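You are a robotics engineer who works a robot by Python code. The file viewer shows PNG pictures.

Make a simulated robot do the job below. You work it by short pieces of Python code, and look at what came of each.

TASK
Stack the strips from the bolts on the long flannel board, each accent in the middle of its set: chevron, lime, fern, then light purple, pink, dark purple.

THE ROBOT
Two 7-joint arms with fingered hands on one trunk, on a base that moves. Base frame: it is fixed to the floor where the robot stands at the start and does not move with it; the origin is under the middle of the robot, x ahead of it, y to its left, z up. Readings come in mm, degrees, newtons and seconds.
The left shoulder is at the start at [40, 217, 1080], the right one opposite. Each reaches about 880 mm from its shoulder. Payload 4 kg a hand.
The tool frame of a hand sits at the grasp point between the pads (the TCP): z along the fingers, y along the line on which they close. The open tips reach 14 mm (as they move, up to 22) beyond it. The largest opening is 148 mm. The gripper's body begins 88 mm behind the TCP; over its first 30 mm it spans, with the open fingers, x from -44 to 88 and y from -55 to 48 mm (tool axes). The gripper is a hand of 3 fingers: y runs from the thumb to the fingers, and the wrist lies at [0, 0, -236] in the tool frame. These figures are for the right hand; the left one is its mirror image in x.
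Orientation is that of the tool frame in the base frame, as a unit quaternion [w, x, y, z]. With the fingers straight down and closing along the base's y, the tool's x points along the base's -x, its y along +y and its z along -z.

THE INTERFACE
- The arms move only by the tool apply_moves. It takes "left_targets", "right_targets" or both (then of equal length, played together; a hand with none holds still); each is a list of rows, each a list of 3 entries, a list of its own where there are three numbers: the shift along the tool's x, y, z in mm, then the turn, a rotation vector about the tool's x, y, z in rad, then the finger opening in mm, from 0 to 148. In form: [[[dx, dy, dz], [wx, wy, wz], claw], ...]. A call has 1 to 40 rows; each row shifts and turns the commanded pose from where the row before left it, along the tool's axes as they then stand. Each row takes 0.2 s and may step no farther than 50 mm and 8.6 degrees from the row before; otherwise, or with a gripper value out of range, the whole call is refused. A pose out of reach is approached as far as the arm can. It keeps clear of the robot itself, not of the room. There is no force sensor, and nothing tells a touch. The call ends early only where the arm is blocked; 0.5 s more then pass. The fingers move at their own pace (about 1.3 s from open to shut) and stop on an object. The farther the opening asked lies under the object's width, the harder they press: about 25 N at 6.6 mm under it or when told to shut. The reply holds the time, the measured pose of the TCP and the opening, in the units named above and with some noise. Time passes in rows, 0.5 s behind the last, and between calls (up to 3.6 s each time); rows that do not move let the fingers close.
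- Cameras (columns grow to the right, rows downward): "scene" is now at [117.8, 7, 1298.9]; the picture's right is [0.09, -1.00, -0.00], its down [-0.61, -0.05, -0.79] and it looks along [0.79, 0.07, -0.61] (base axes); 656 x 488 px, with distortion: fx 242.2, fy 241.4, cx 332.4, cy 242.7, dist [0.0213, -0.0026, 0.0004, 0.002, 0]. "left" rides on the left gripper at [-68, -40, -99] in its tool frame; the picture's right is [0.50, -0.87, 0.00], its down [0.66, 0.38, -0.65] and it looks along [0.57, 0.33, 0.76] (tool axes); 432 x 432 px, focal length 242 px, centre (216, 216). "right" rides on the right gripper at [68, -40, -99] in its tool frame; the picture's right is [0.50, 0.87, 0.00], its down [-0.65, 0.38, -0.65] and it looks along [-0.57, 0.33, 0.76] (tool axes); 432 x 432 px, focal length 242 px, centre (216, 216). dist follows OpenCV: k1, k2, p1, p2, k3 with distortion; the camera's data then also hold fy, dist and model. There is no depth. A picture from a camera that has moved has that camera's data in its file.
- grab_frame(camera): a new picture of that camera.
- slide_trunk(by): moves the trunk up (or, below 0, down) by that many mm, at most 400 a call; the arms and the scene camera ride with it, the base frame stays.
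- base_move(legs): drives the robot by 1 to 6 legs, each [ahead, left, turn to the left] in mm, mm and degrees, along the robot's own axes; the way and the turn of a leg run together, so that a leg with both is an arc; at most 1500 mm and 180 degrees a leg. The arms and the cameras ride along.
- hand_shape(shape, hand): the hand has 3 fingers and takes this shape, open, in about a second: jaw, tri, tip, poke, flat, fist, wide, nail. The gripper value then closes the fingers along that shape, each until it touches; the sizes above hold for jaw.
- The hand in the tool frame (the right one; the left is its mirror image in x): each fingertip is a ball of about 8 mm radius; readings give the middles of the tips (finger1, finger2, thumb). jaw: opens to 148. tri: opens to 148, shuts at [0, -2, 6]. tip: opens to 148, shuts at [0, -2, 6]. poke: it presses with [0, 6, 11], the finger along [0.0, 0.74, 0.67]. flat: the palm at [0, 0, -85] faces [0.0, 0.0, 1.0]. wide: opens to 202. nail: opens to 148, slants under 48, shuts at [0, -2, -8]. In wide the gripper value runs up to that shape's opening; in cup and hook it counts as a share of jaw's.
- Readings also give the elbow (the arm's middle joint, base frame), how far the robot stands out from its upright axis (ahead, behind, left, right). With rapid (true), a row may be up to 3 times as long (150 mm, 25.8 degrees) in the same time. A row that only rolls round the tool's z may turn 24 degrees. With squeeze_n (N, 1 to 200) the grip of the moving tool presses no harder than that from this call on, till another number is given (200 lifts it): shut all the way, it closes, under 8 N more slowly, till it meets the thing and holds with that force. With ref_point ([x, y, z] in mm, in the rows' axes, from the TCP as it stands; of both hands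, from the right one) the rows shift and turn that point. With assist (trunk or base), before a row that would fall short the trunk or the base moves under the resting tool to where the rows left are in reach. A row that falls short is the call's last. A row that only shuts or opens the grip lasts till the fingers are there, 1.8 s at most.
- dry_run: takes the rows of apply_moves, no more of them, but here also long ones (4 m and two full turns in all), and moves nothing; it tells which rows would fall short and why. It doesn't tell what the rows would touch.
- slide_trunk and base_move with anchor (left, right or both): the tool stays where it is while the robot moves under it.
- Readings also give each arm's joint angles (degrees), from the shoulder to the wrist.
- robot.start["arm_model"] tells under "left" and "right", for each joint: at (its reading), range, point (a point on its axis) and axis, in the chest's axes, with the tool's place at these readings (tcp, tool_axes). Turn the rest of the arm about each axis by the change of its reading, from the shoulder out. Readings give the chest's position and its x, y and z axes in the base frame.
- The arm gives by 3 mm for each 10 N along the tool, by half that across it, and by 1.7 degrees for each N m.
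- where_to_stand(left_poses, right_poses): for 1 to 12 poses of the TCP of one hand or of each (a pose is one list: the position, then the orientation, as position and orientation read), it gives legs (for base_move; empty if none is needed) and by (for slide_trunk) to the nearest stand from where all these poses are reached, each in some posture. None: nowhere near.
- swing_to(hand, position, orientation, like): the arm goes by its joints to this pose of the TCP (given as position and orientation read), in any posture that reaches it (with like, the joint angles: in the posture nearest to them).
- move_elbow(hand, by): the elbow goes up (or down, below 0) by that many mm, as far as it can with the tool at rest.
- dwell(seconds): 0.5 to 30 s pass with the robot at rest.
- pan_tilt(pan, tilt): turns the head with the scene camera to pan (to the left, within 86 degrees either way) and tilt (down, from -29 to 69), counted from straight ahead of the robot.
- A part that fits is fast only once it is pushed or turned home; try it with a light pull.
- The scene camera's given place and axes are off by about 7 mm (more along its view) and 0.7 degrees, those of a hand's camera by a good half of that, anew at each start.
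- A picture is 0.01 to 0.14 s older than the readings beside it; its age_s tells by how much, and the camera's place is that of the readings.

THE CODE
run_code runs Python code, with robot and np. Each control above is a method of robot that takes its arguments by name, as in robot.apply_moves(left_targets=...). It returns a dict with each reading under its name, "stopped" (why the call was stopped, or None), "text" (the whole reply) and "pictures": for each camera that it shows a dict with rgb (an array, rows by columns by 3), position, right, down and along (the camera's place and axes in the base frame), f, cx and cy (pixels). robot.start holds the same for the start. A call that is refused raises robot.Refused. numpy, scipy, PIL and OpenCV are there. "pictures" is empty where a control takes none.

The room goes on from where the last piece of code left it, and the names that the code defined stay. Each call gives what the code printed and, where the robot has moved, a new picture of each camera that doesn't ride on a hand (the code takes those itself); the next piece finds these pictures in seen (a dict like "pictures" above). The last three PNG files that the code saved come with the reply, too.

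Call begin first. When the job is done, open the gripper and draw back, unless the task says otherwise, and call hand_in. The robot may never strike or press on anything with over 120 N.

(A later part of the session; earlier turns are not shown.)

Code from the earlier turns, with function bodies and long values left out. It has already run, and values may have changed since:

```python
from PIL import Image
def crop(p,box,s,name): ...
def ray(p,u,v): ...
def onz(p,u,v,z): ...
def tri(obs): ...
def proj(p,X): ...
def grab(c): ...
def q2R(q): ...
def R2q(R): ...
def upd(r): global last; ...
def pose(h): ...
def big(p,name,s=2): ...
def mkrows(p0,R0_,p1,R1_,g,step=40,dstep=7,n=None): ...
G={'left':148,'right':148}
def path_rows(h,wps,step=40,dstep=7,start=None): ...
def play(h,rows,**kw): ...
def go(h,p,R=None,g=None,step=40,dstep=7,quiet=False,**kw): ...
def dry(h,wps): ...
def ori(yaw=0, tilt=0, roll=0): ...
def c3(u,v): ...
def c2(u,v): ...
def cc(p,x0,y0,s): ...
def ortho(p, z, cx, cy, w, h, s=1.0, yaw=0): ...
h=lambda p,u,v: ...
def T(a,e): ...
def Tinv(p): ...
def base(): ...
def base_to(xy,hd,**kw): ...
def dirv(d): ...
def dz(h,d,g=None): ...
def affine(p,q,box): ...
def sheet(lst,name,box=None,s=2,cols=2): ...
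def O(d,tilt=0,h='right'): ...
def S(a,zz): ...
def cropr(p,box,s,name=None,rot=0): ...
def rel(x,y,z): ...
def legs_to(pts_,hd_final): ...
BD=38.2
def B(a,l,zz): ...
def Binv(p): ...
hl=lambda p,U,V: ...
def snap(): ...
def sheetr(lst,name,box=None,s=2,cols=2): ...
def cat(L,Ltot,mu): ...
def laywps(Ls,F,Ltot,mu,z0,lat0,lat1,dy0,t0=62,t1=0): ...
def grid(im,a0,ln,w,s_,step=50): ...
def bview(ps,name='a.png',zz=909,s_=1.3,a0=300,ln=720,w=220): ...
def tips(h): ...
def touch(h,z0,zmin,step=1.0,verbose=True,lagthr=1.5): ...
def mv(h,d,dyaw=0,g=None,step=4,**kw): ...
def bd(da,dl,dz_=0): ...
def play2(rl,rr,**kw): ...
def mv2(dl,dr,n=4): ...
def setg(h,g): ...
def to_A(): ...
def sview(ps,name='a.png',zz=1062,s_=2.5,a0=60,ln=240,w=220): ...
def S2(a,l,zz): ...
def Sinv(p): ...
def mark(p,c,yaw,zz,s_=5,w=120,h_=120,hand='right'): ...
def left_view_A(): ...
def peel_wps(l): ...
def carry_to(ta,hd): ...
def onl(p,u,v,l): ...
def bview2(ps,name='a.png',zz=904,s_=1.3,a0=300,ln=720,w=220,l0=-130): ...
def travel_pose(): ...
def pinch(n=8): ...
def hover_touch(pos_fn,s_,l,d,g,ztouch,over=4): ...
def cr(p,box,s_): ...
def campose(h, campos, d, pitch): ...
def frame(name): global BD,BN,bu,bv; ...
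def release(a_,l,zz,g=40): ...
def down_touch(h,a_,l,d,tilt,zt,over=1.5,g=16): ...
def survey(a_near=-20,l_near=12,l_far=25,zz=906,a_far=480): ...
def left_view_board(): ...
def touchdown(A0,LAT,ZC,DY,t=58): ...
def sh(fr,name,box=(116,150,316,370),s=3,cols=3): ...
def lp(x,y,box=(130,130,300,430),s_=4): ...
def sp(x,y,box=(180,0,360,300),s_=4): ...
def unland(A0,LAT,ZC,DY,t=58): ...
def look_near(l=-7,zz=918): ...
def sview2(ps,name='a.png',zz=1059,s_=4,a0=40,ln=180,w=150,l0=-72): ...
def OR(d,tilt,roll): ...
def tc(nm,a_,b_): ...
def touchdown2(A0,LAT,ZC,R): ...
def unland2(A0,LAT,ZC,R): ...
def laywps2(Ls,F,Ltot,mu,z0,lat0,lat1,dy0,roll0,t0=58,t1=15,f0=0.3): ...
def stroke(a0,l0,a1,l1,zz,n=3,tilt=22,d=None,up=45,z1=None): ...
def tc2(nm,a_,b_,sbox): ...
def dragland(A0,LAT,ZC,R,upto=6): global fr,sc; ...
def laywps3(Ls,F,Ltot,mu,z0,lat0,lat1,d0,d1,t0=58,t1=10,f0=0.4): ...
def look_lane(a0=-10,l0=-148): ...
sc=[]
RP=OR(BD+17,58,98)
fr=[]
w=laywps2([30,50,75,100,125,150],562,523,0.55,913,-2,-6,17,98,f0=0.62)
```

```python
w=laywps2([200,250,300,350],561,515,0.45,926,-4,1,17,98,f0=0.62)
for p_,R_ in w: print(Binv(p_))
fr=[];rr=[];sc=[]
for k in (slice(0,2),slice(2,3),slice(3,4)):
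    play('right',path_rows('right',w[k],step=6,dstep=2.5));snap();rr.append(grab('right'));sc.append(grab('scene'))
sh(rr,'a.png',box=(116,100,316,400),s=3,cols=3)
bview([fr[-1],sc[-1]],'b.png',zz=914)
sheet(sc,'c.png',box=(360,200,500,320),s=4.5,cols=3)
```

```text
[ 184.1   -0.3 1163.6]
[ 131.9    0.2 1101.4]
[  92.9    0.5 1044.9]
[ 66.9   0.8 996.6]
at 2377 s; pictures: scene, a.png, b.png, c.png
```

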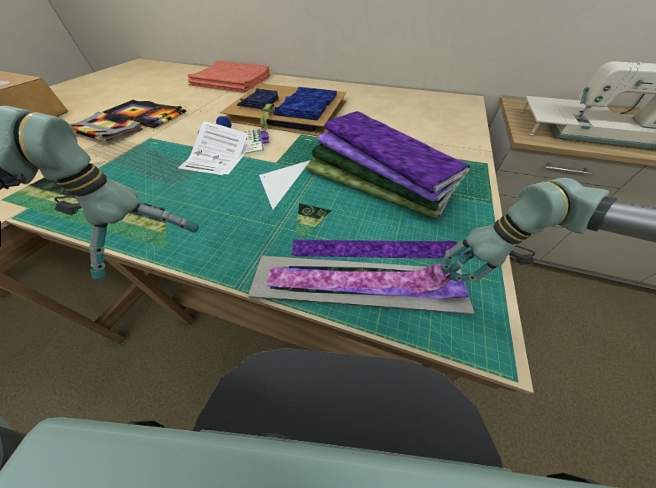

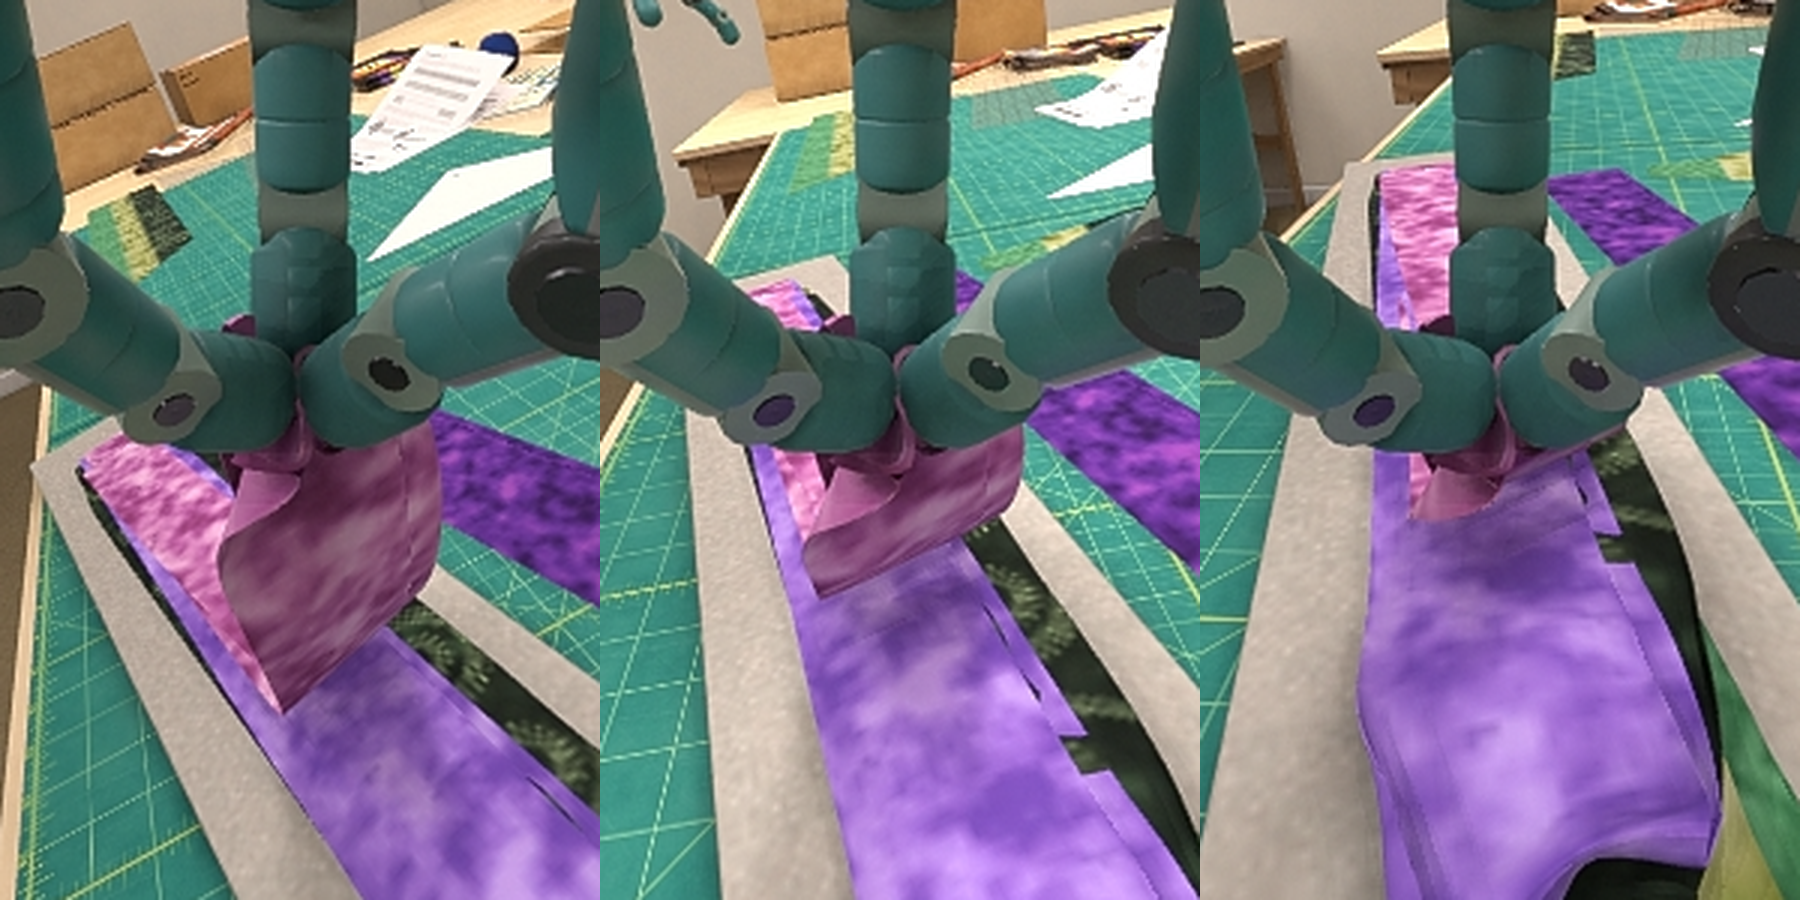

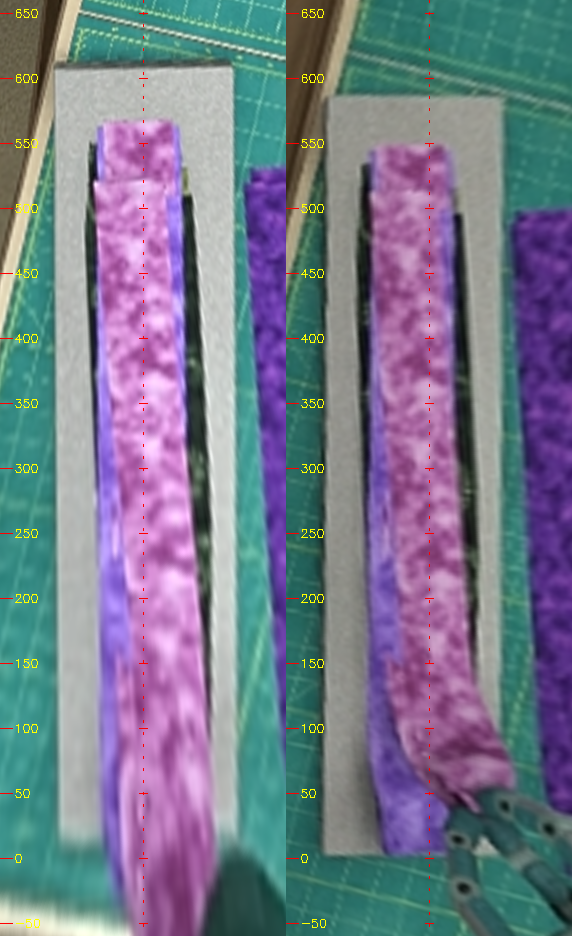

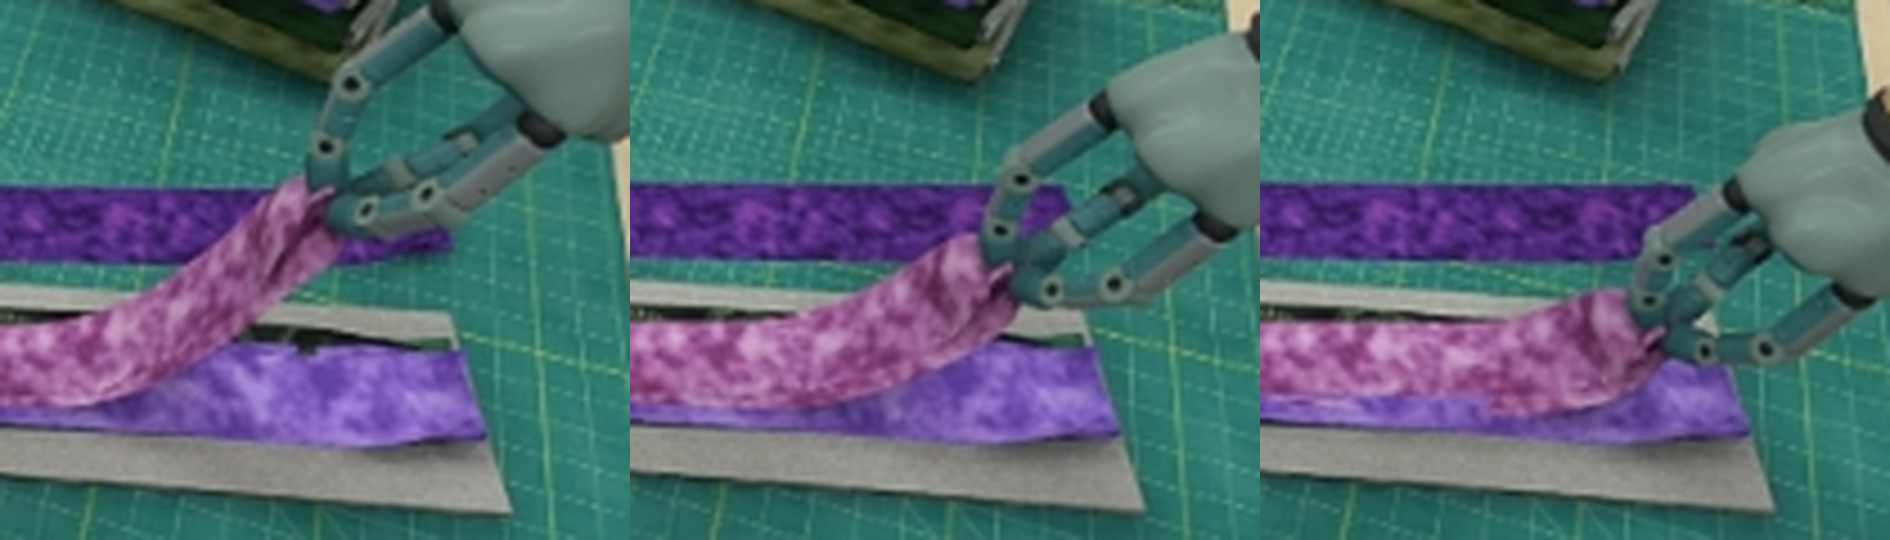

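```python
wb=laywps2([300,250,200],561,515,0.45,926,-4,1,17,98,f0=0.62)+laywps2([150],562,521,0.5,913,-2,2,12,80,f0=0.62)
play('right',path_rows('right',wb,step=8,dstep=3))
def wp(L,F,Ltot,mu,z0,lat,dy,t,ro):
    x,hh=cat(L,Ltot,mu);return (B(F-x,lat,z0+hh),OR(BD+dy,t,ro))
w=[wp(160,562,521,0.55,915,12,6,40,55),wp(200,561,517,0.5,922,16,2,35,30),wp(250,561,515,0.45,926,16,0,30,12),wp(300,561,515,0.45,926,14,0,25,5),wp(350,561,515,0.45,926,11,0,20,0)]
fr=[];rr=[];sc=[]
for k in (slice(0,3),slice(3,4),slice(4,5)):
    play('right',path_rows('right',w[k],step=6,dstep=2.5));snap();rr.append(grab('right'));sc.append(grab('scene'))
sh(rr,'a.png',box=(116,100,316,400),s=3,cols=3)
bview([fr[-1],sc[-1]],'b.png',zz=914)
sheet(sc,'c.png',box=(360,200,500,320),s=4.5,cols=3)
```

```text
at 2397 s; pictures: scene, a.png, b.png, c.png
```

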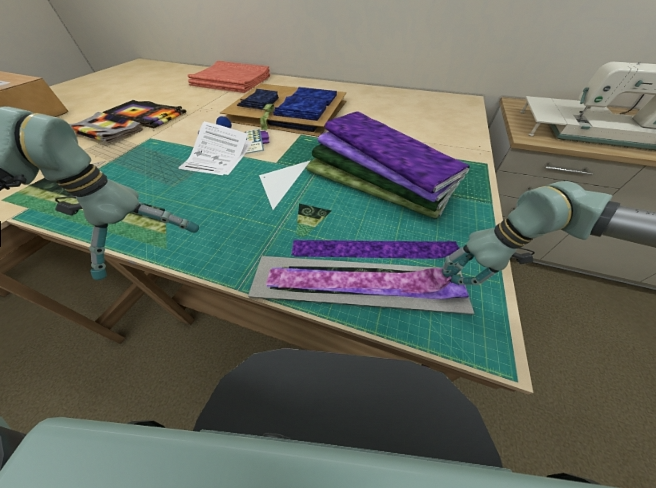

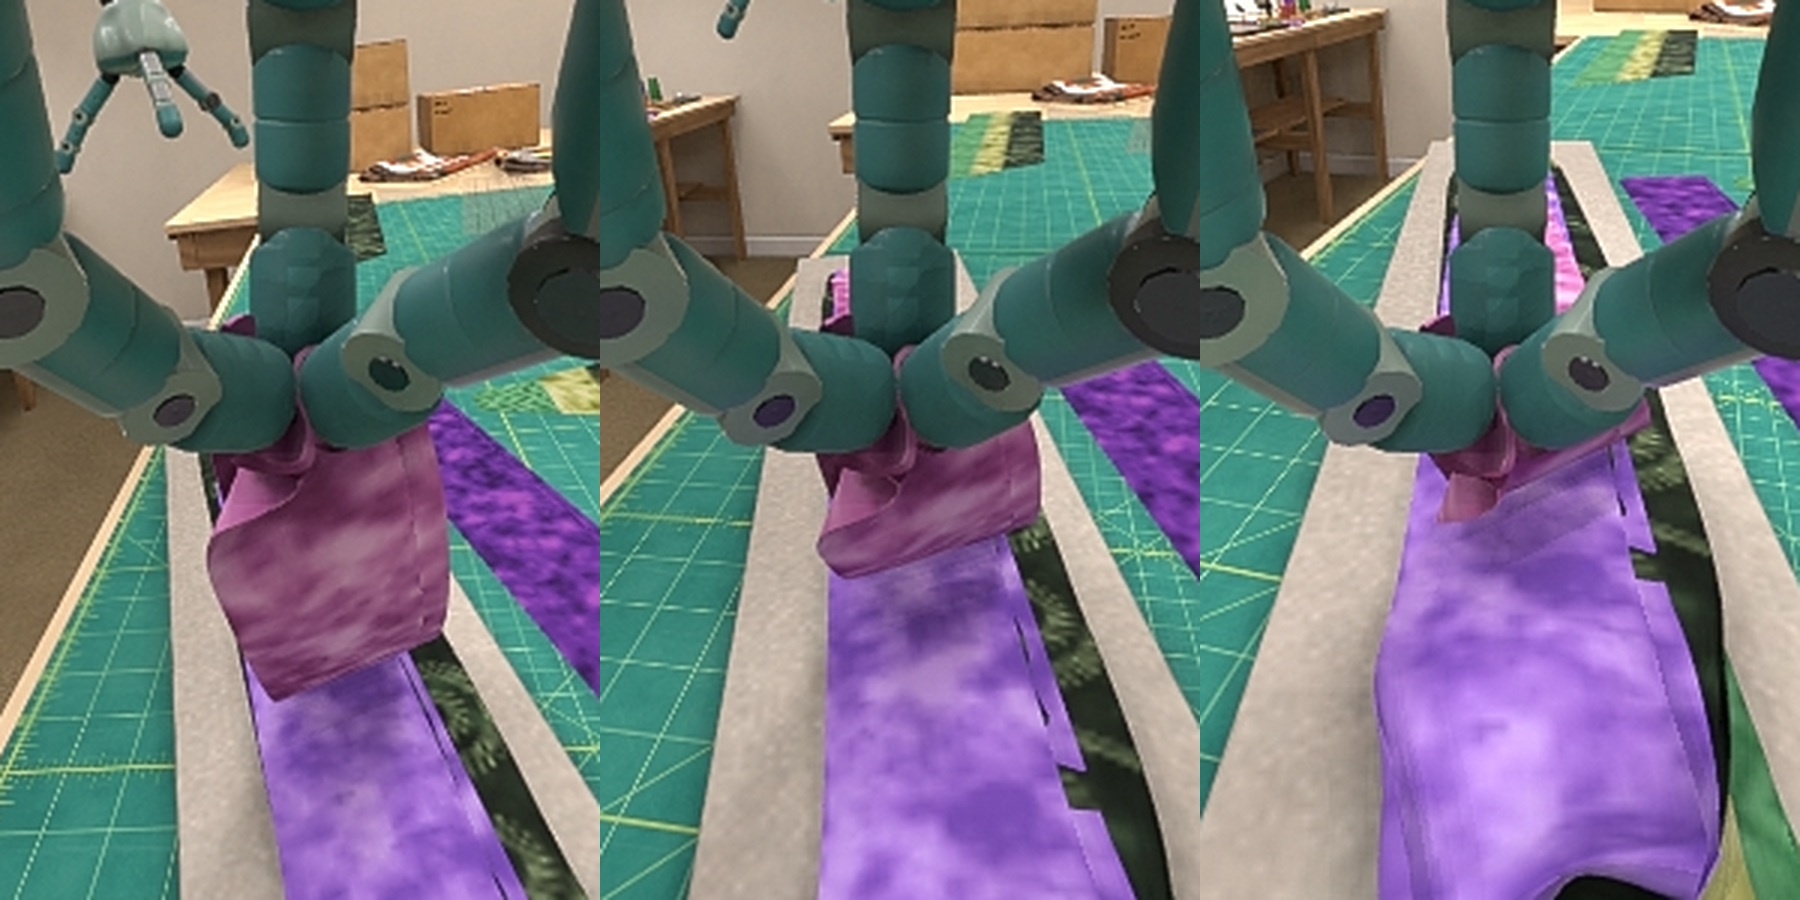

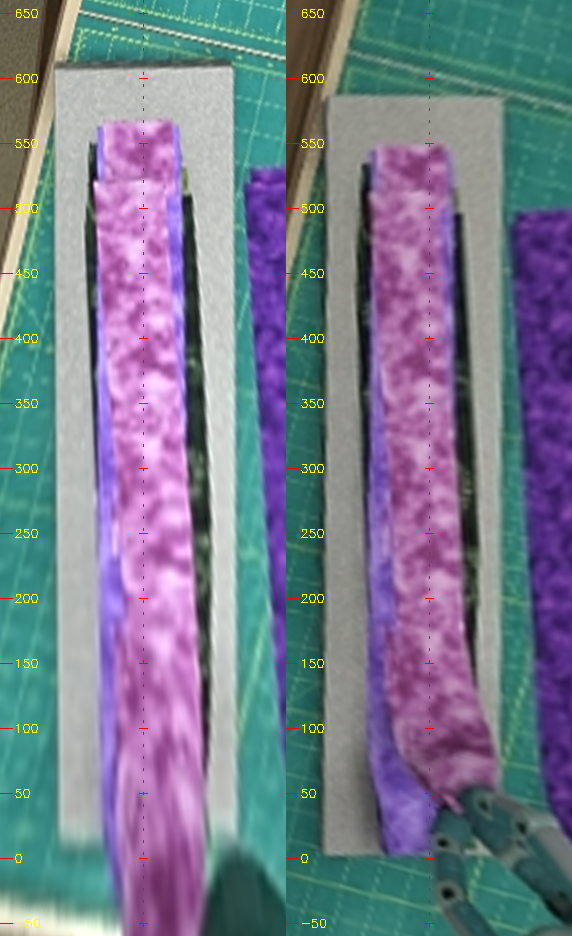

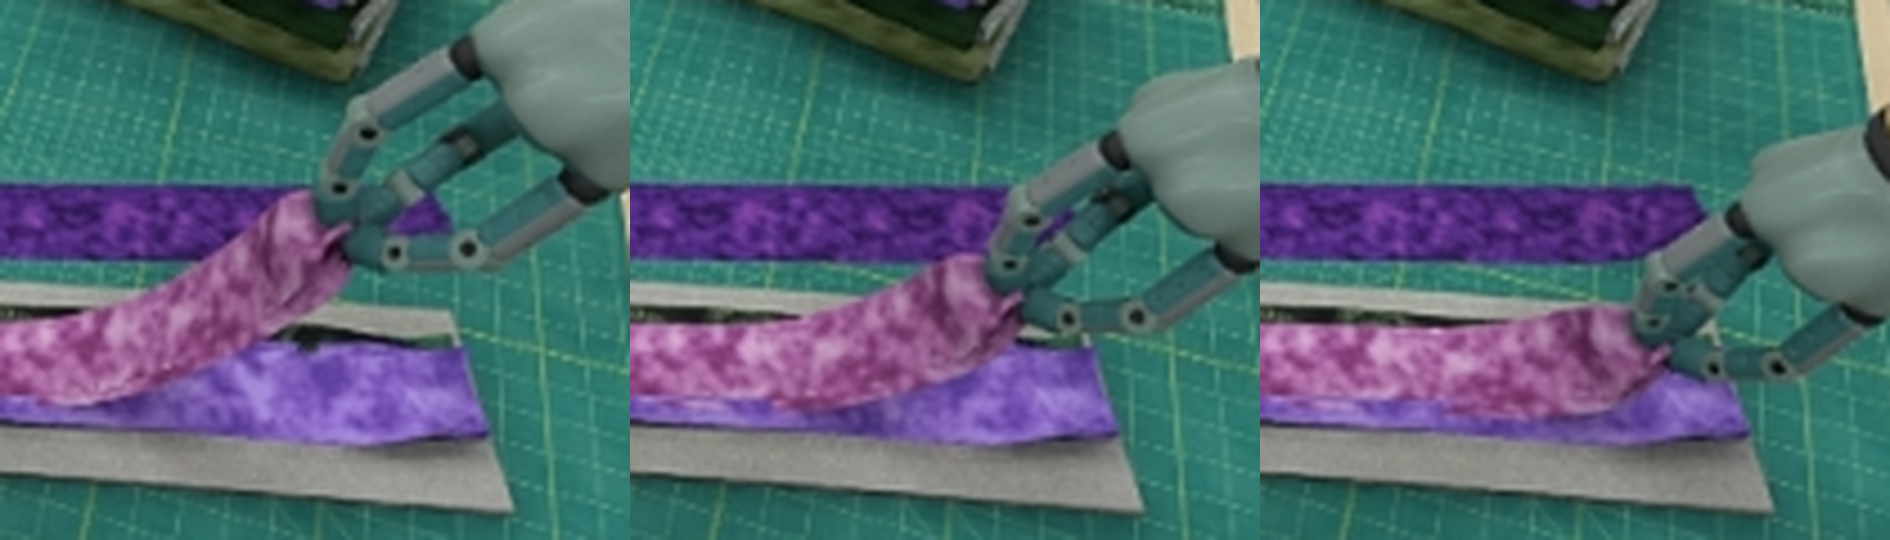

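```python
rr=[];sc=[]
for p_,R_ in [(B(51,8,968),OR(BD+3,15,0)),(B(42,6,950),OR(BD+5,10,0))]:
    go('right',p_,R_,step=3,dstep=1.5,quiet=True);snap();rr.append(grab('right'));sc.append(grab('scene'))
sh(rr,'a.png',box=(116,100,316,400),s=3,cols=2)
bview([fr[-1],sc[-1]],'b.png',zz=914)
sheet(sc,'c.png',box=(390,230,500,320),s=7,cols=2)
```

```text
at 2402 s; pictures: scene, a.png, b.png, c.png
```

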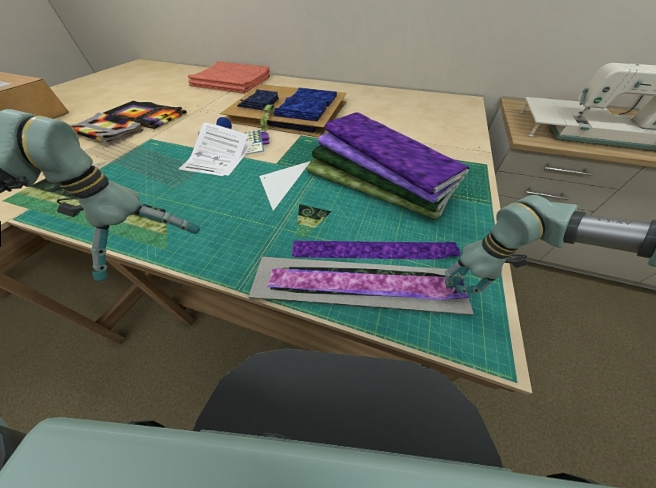

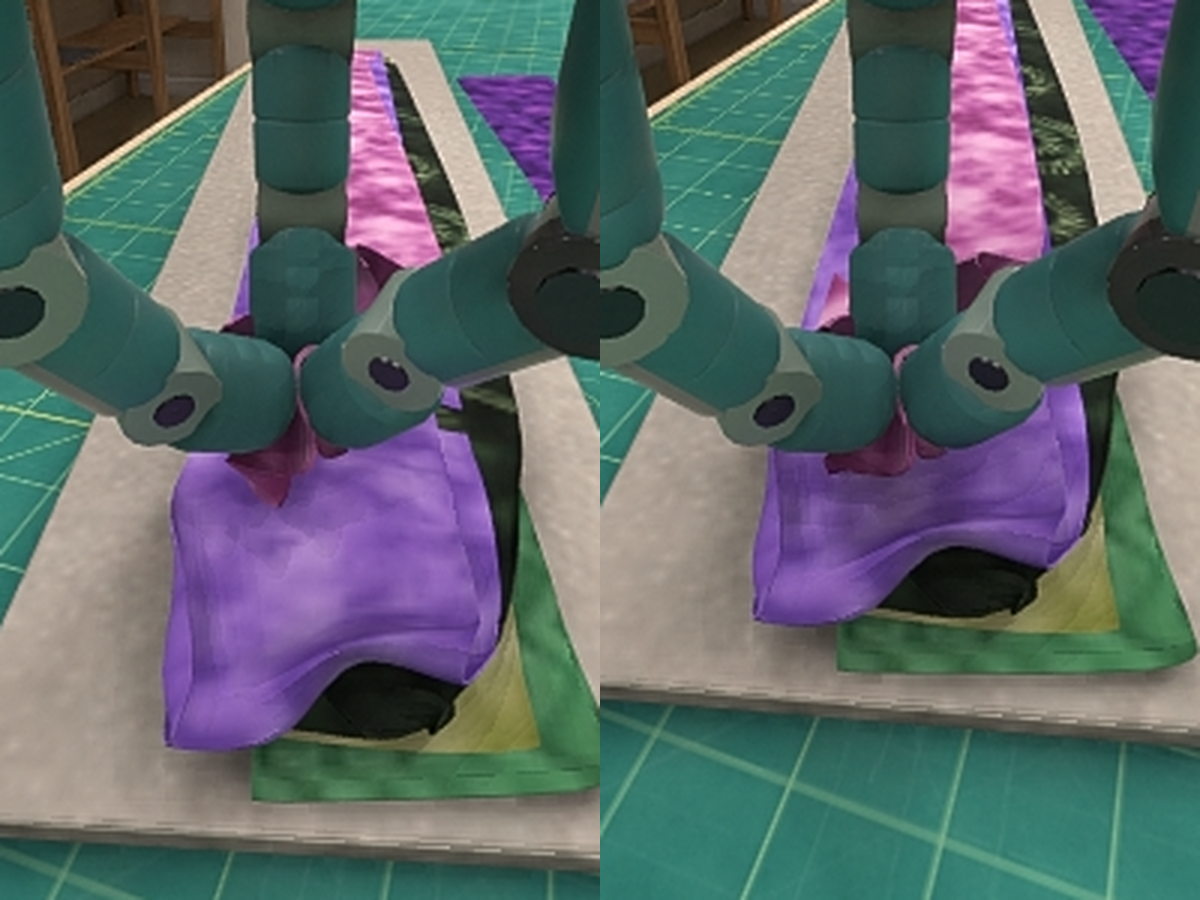

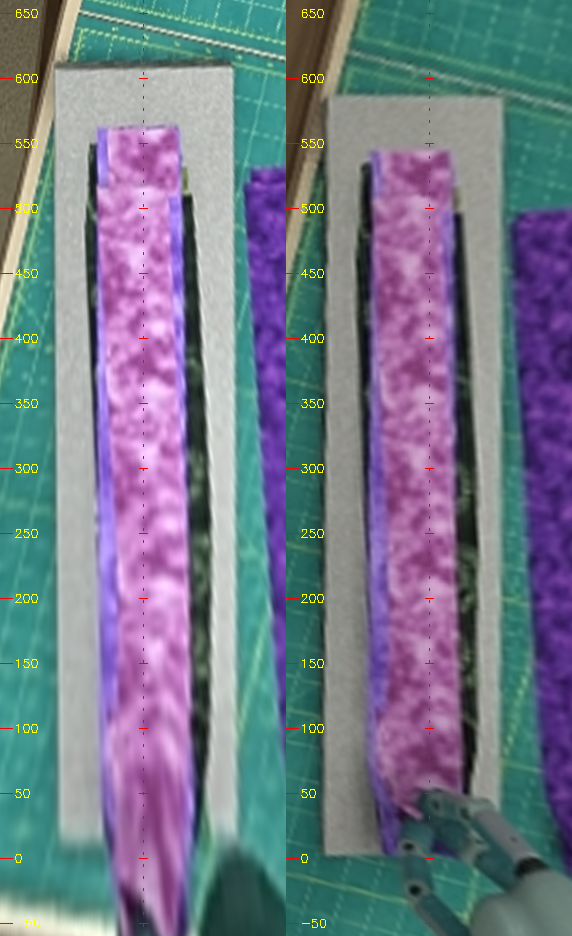

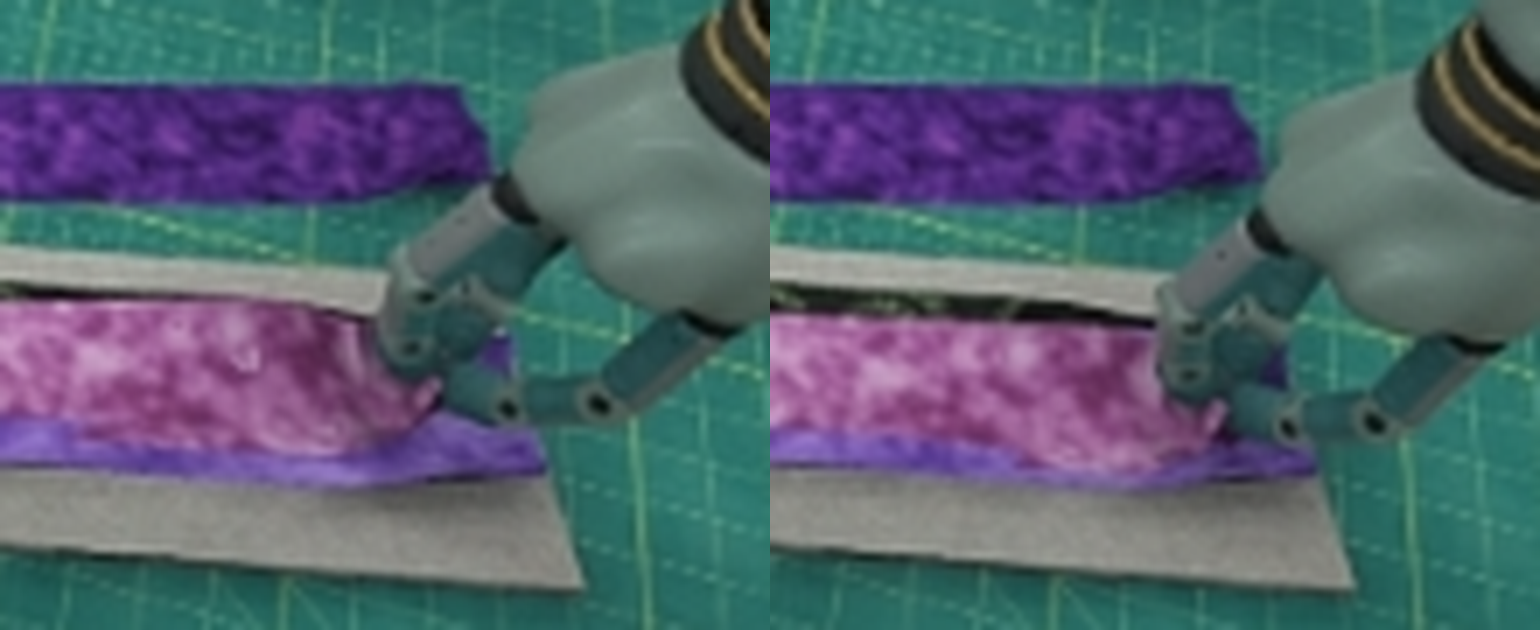

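```python
import inspect
print(Binv(pose('right')[0]) if True else None, G)
```

```text
[ 40.9   6.6 950.6] {'left': 202.0, 'right': 0.0}
at 2402 s; pictures: none, as the robot has not moved
```

```python
l=grab('left');r_=grab('right');s=grab('scene')
sh([l,r_],'a.png',box=(0,0,432,432),s=2,cols=2)
crop(s,(180,0,500,300),3,'b.png') if False else None
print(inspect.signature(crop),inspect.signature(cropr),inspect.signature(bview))
Image.fromarray(s['rgb']).resize((1312,976),Image.LANCZOS).save('b.png')
```

```text
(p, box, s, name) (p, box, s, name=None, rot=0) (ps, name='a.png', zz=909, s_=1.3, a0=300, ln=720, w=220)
at 2402 s; pictures: a.png, b.png
```

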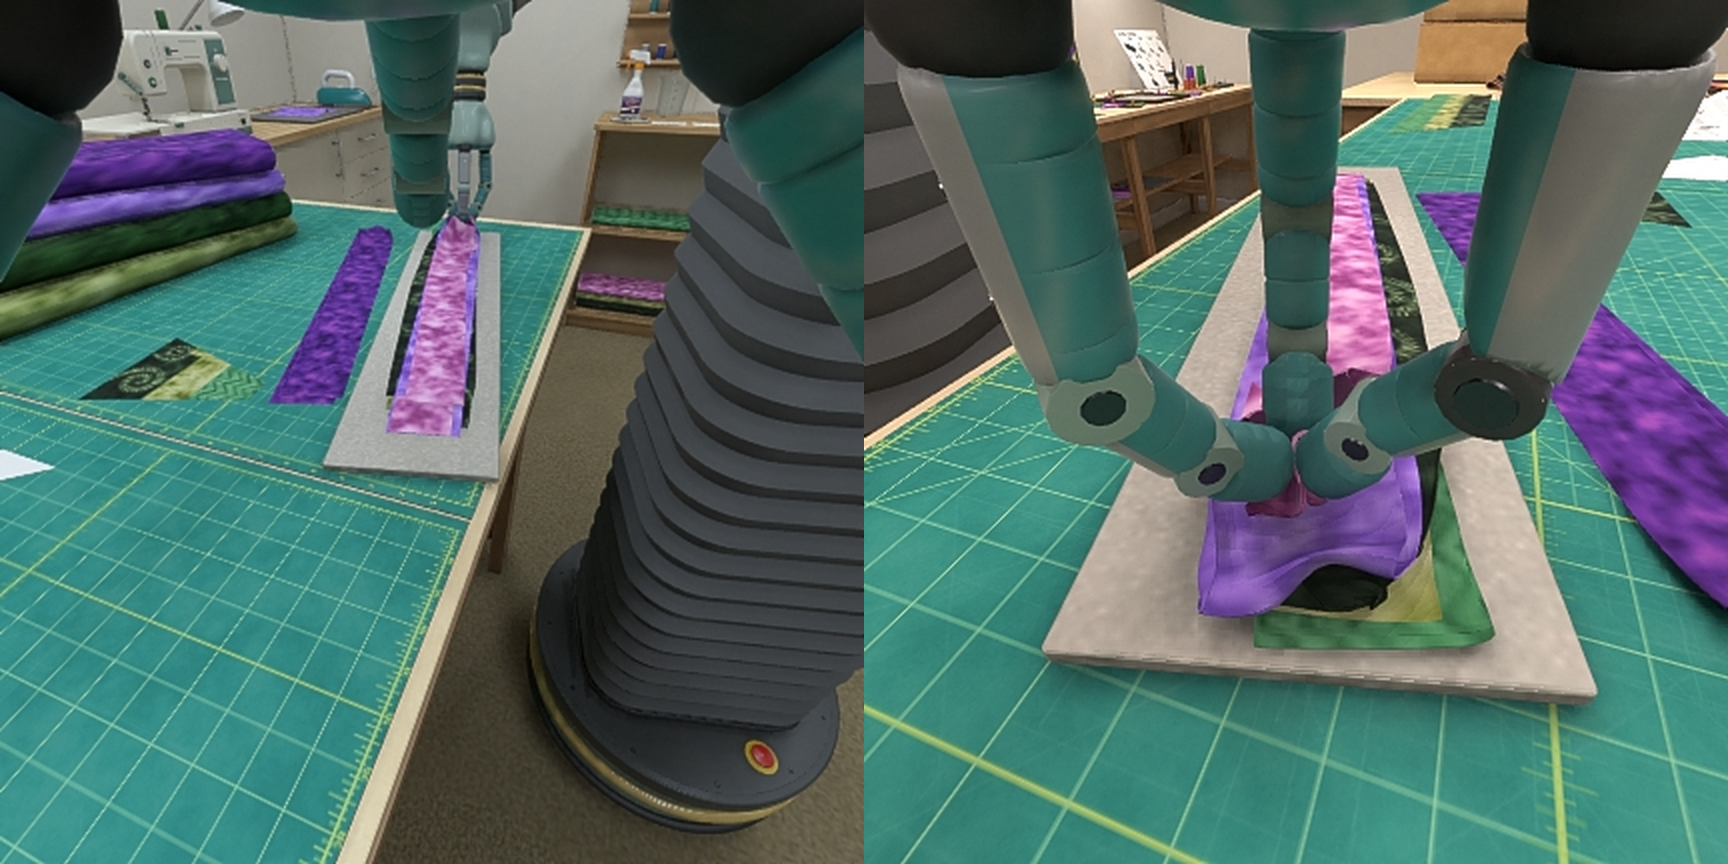

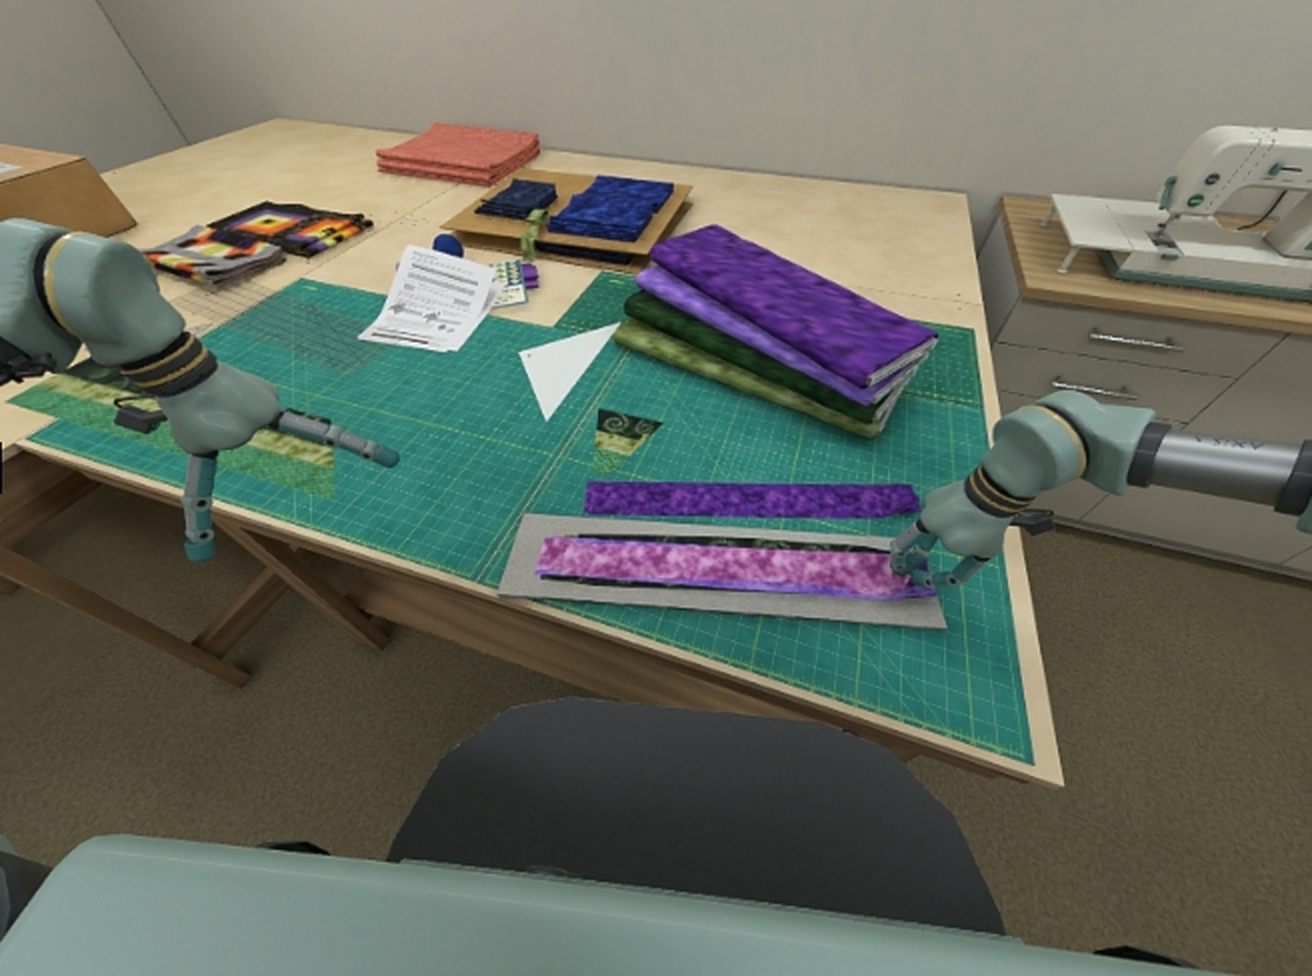

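```python
fr=[]
go('right',B(40,4,947),O(BD+3,10),step=2,dstep=1);fr.append(grab('right'))
play('right',[[[0,0,0],[0,0,0],20]],squeeze_n=200);fr.append(grab('right'))
setg('right',36);fr.append(grab('right'))
setg('right',50);fr.append(grab('right'))
sh(fr,'a.png',box=(116,130,316,330),s=4,cols=2)
```

```text
right at [544.6  -9.7 947. ] err [-0.7 -0.6  0. ] ang 0.3 open 0.9
at 2406 s; pictures: scene, a.png
```

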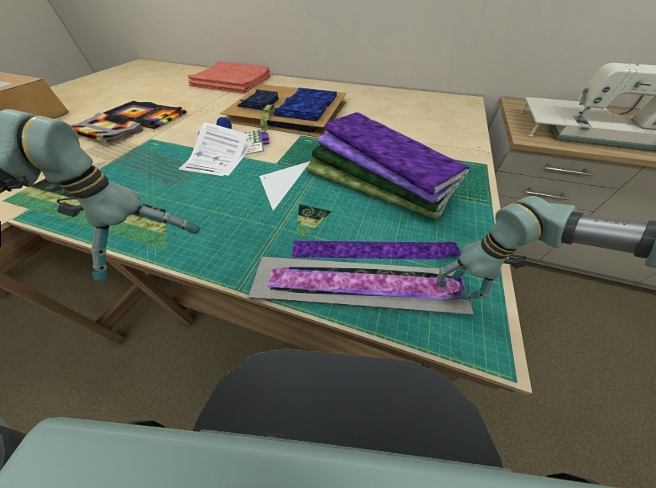

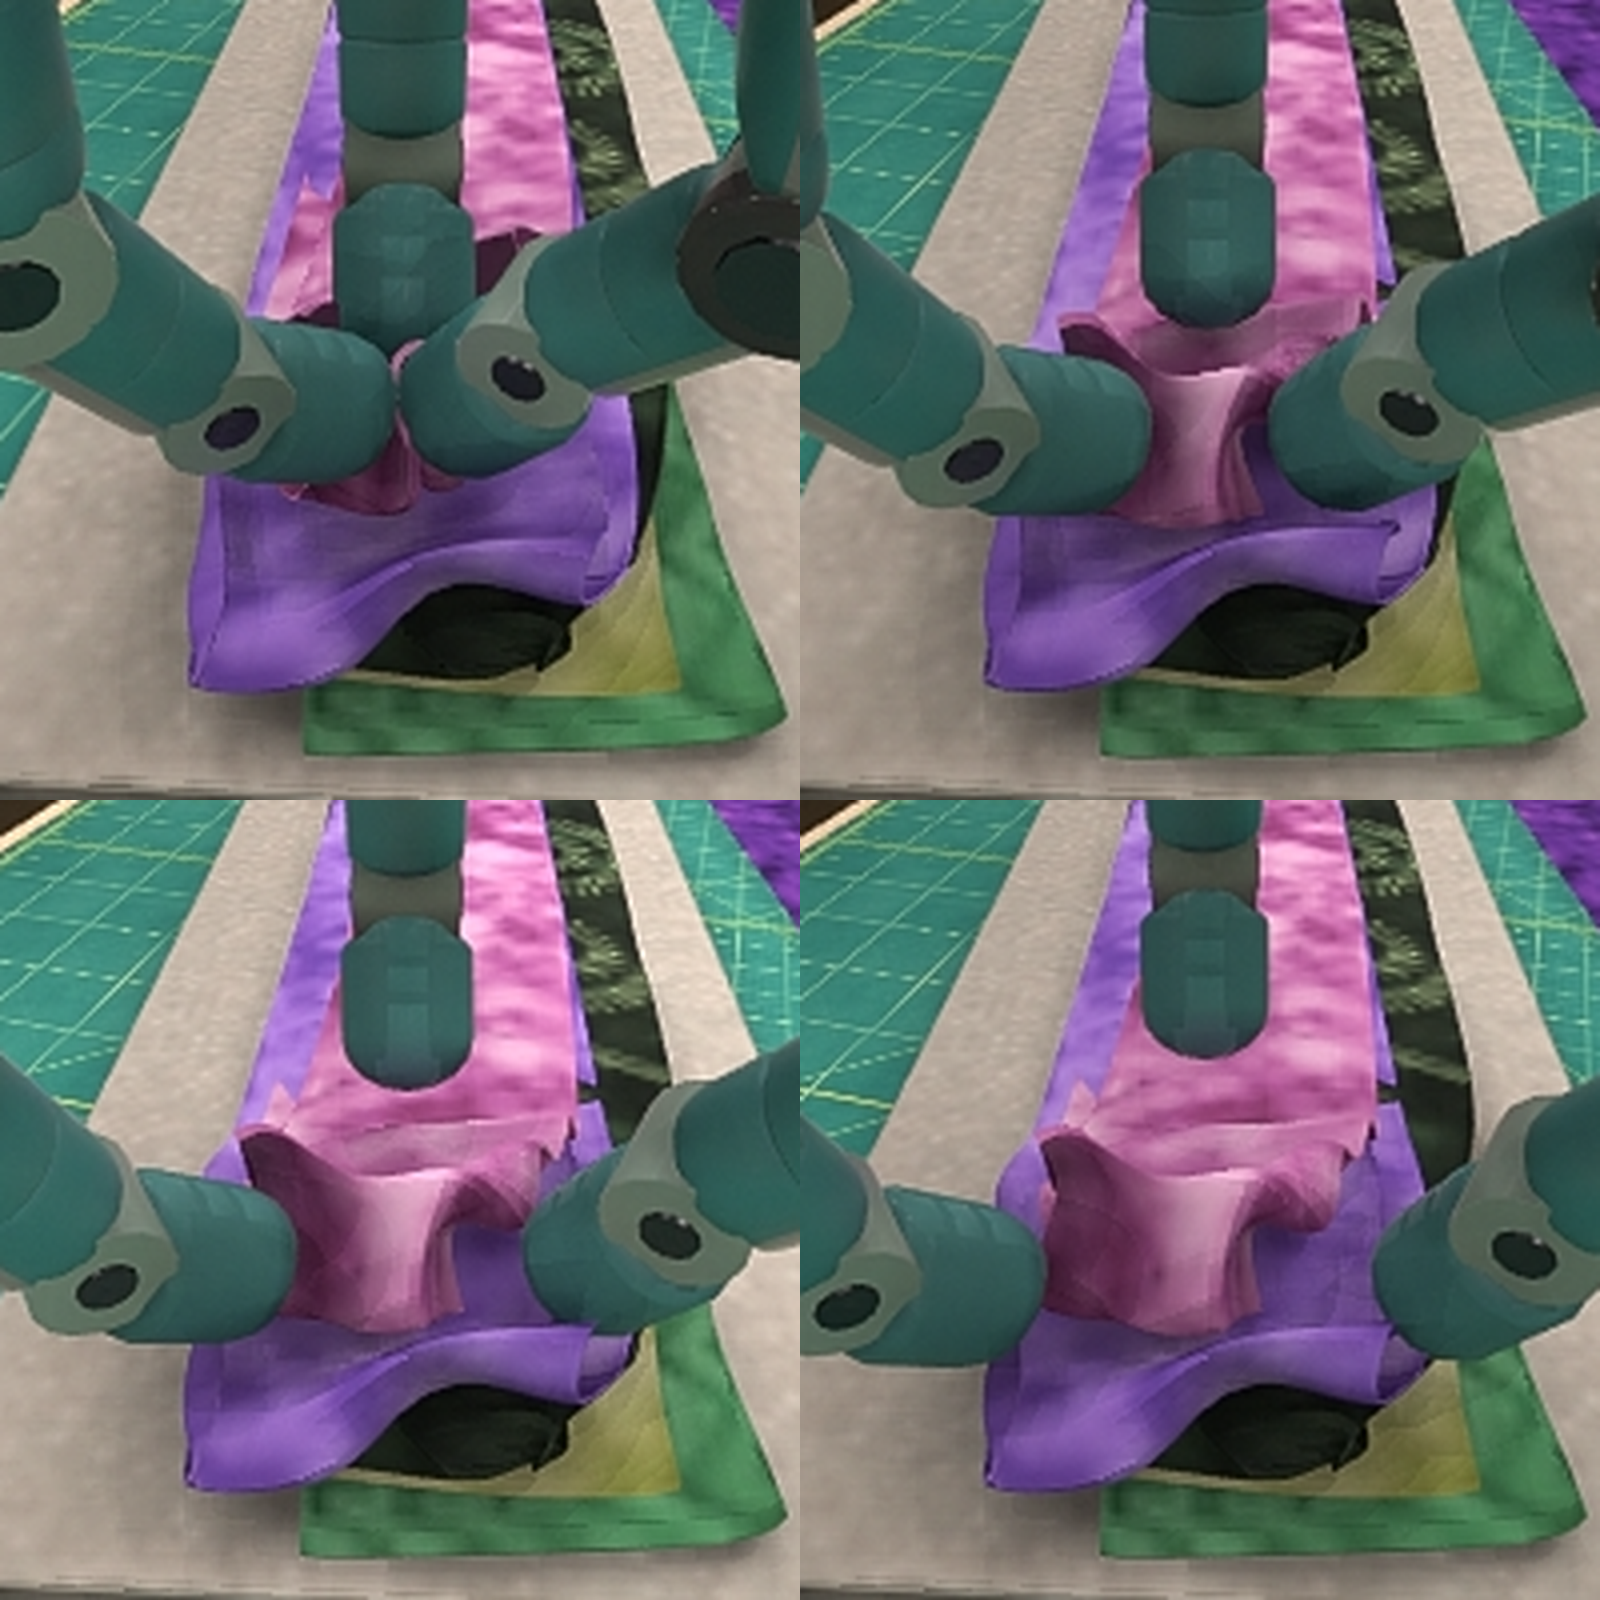

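```python
a,b=look_near(l=-2,zz=922)
l=grab('left');s=grab('scene')
crop(s,(400,240,500,330),10,'c.png')
```

```text
at 2411 s; pictures: scene, a.png, b.png, c.png
```

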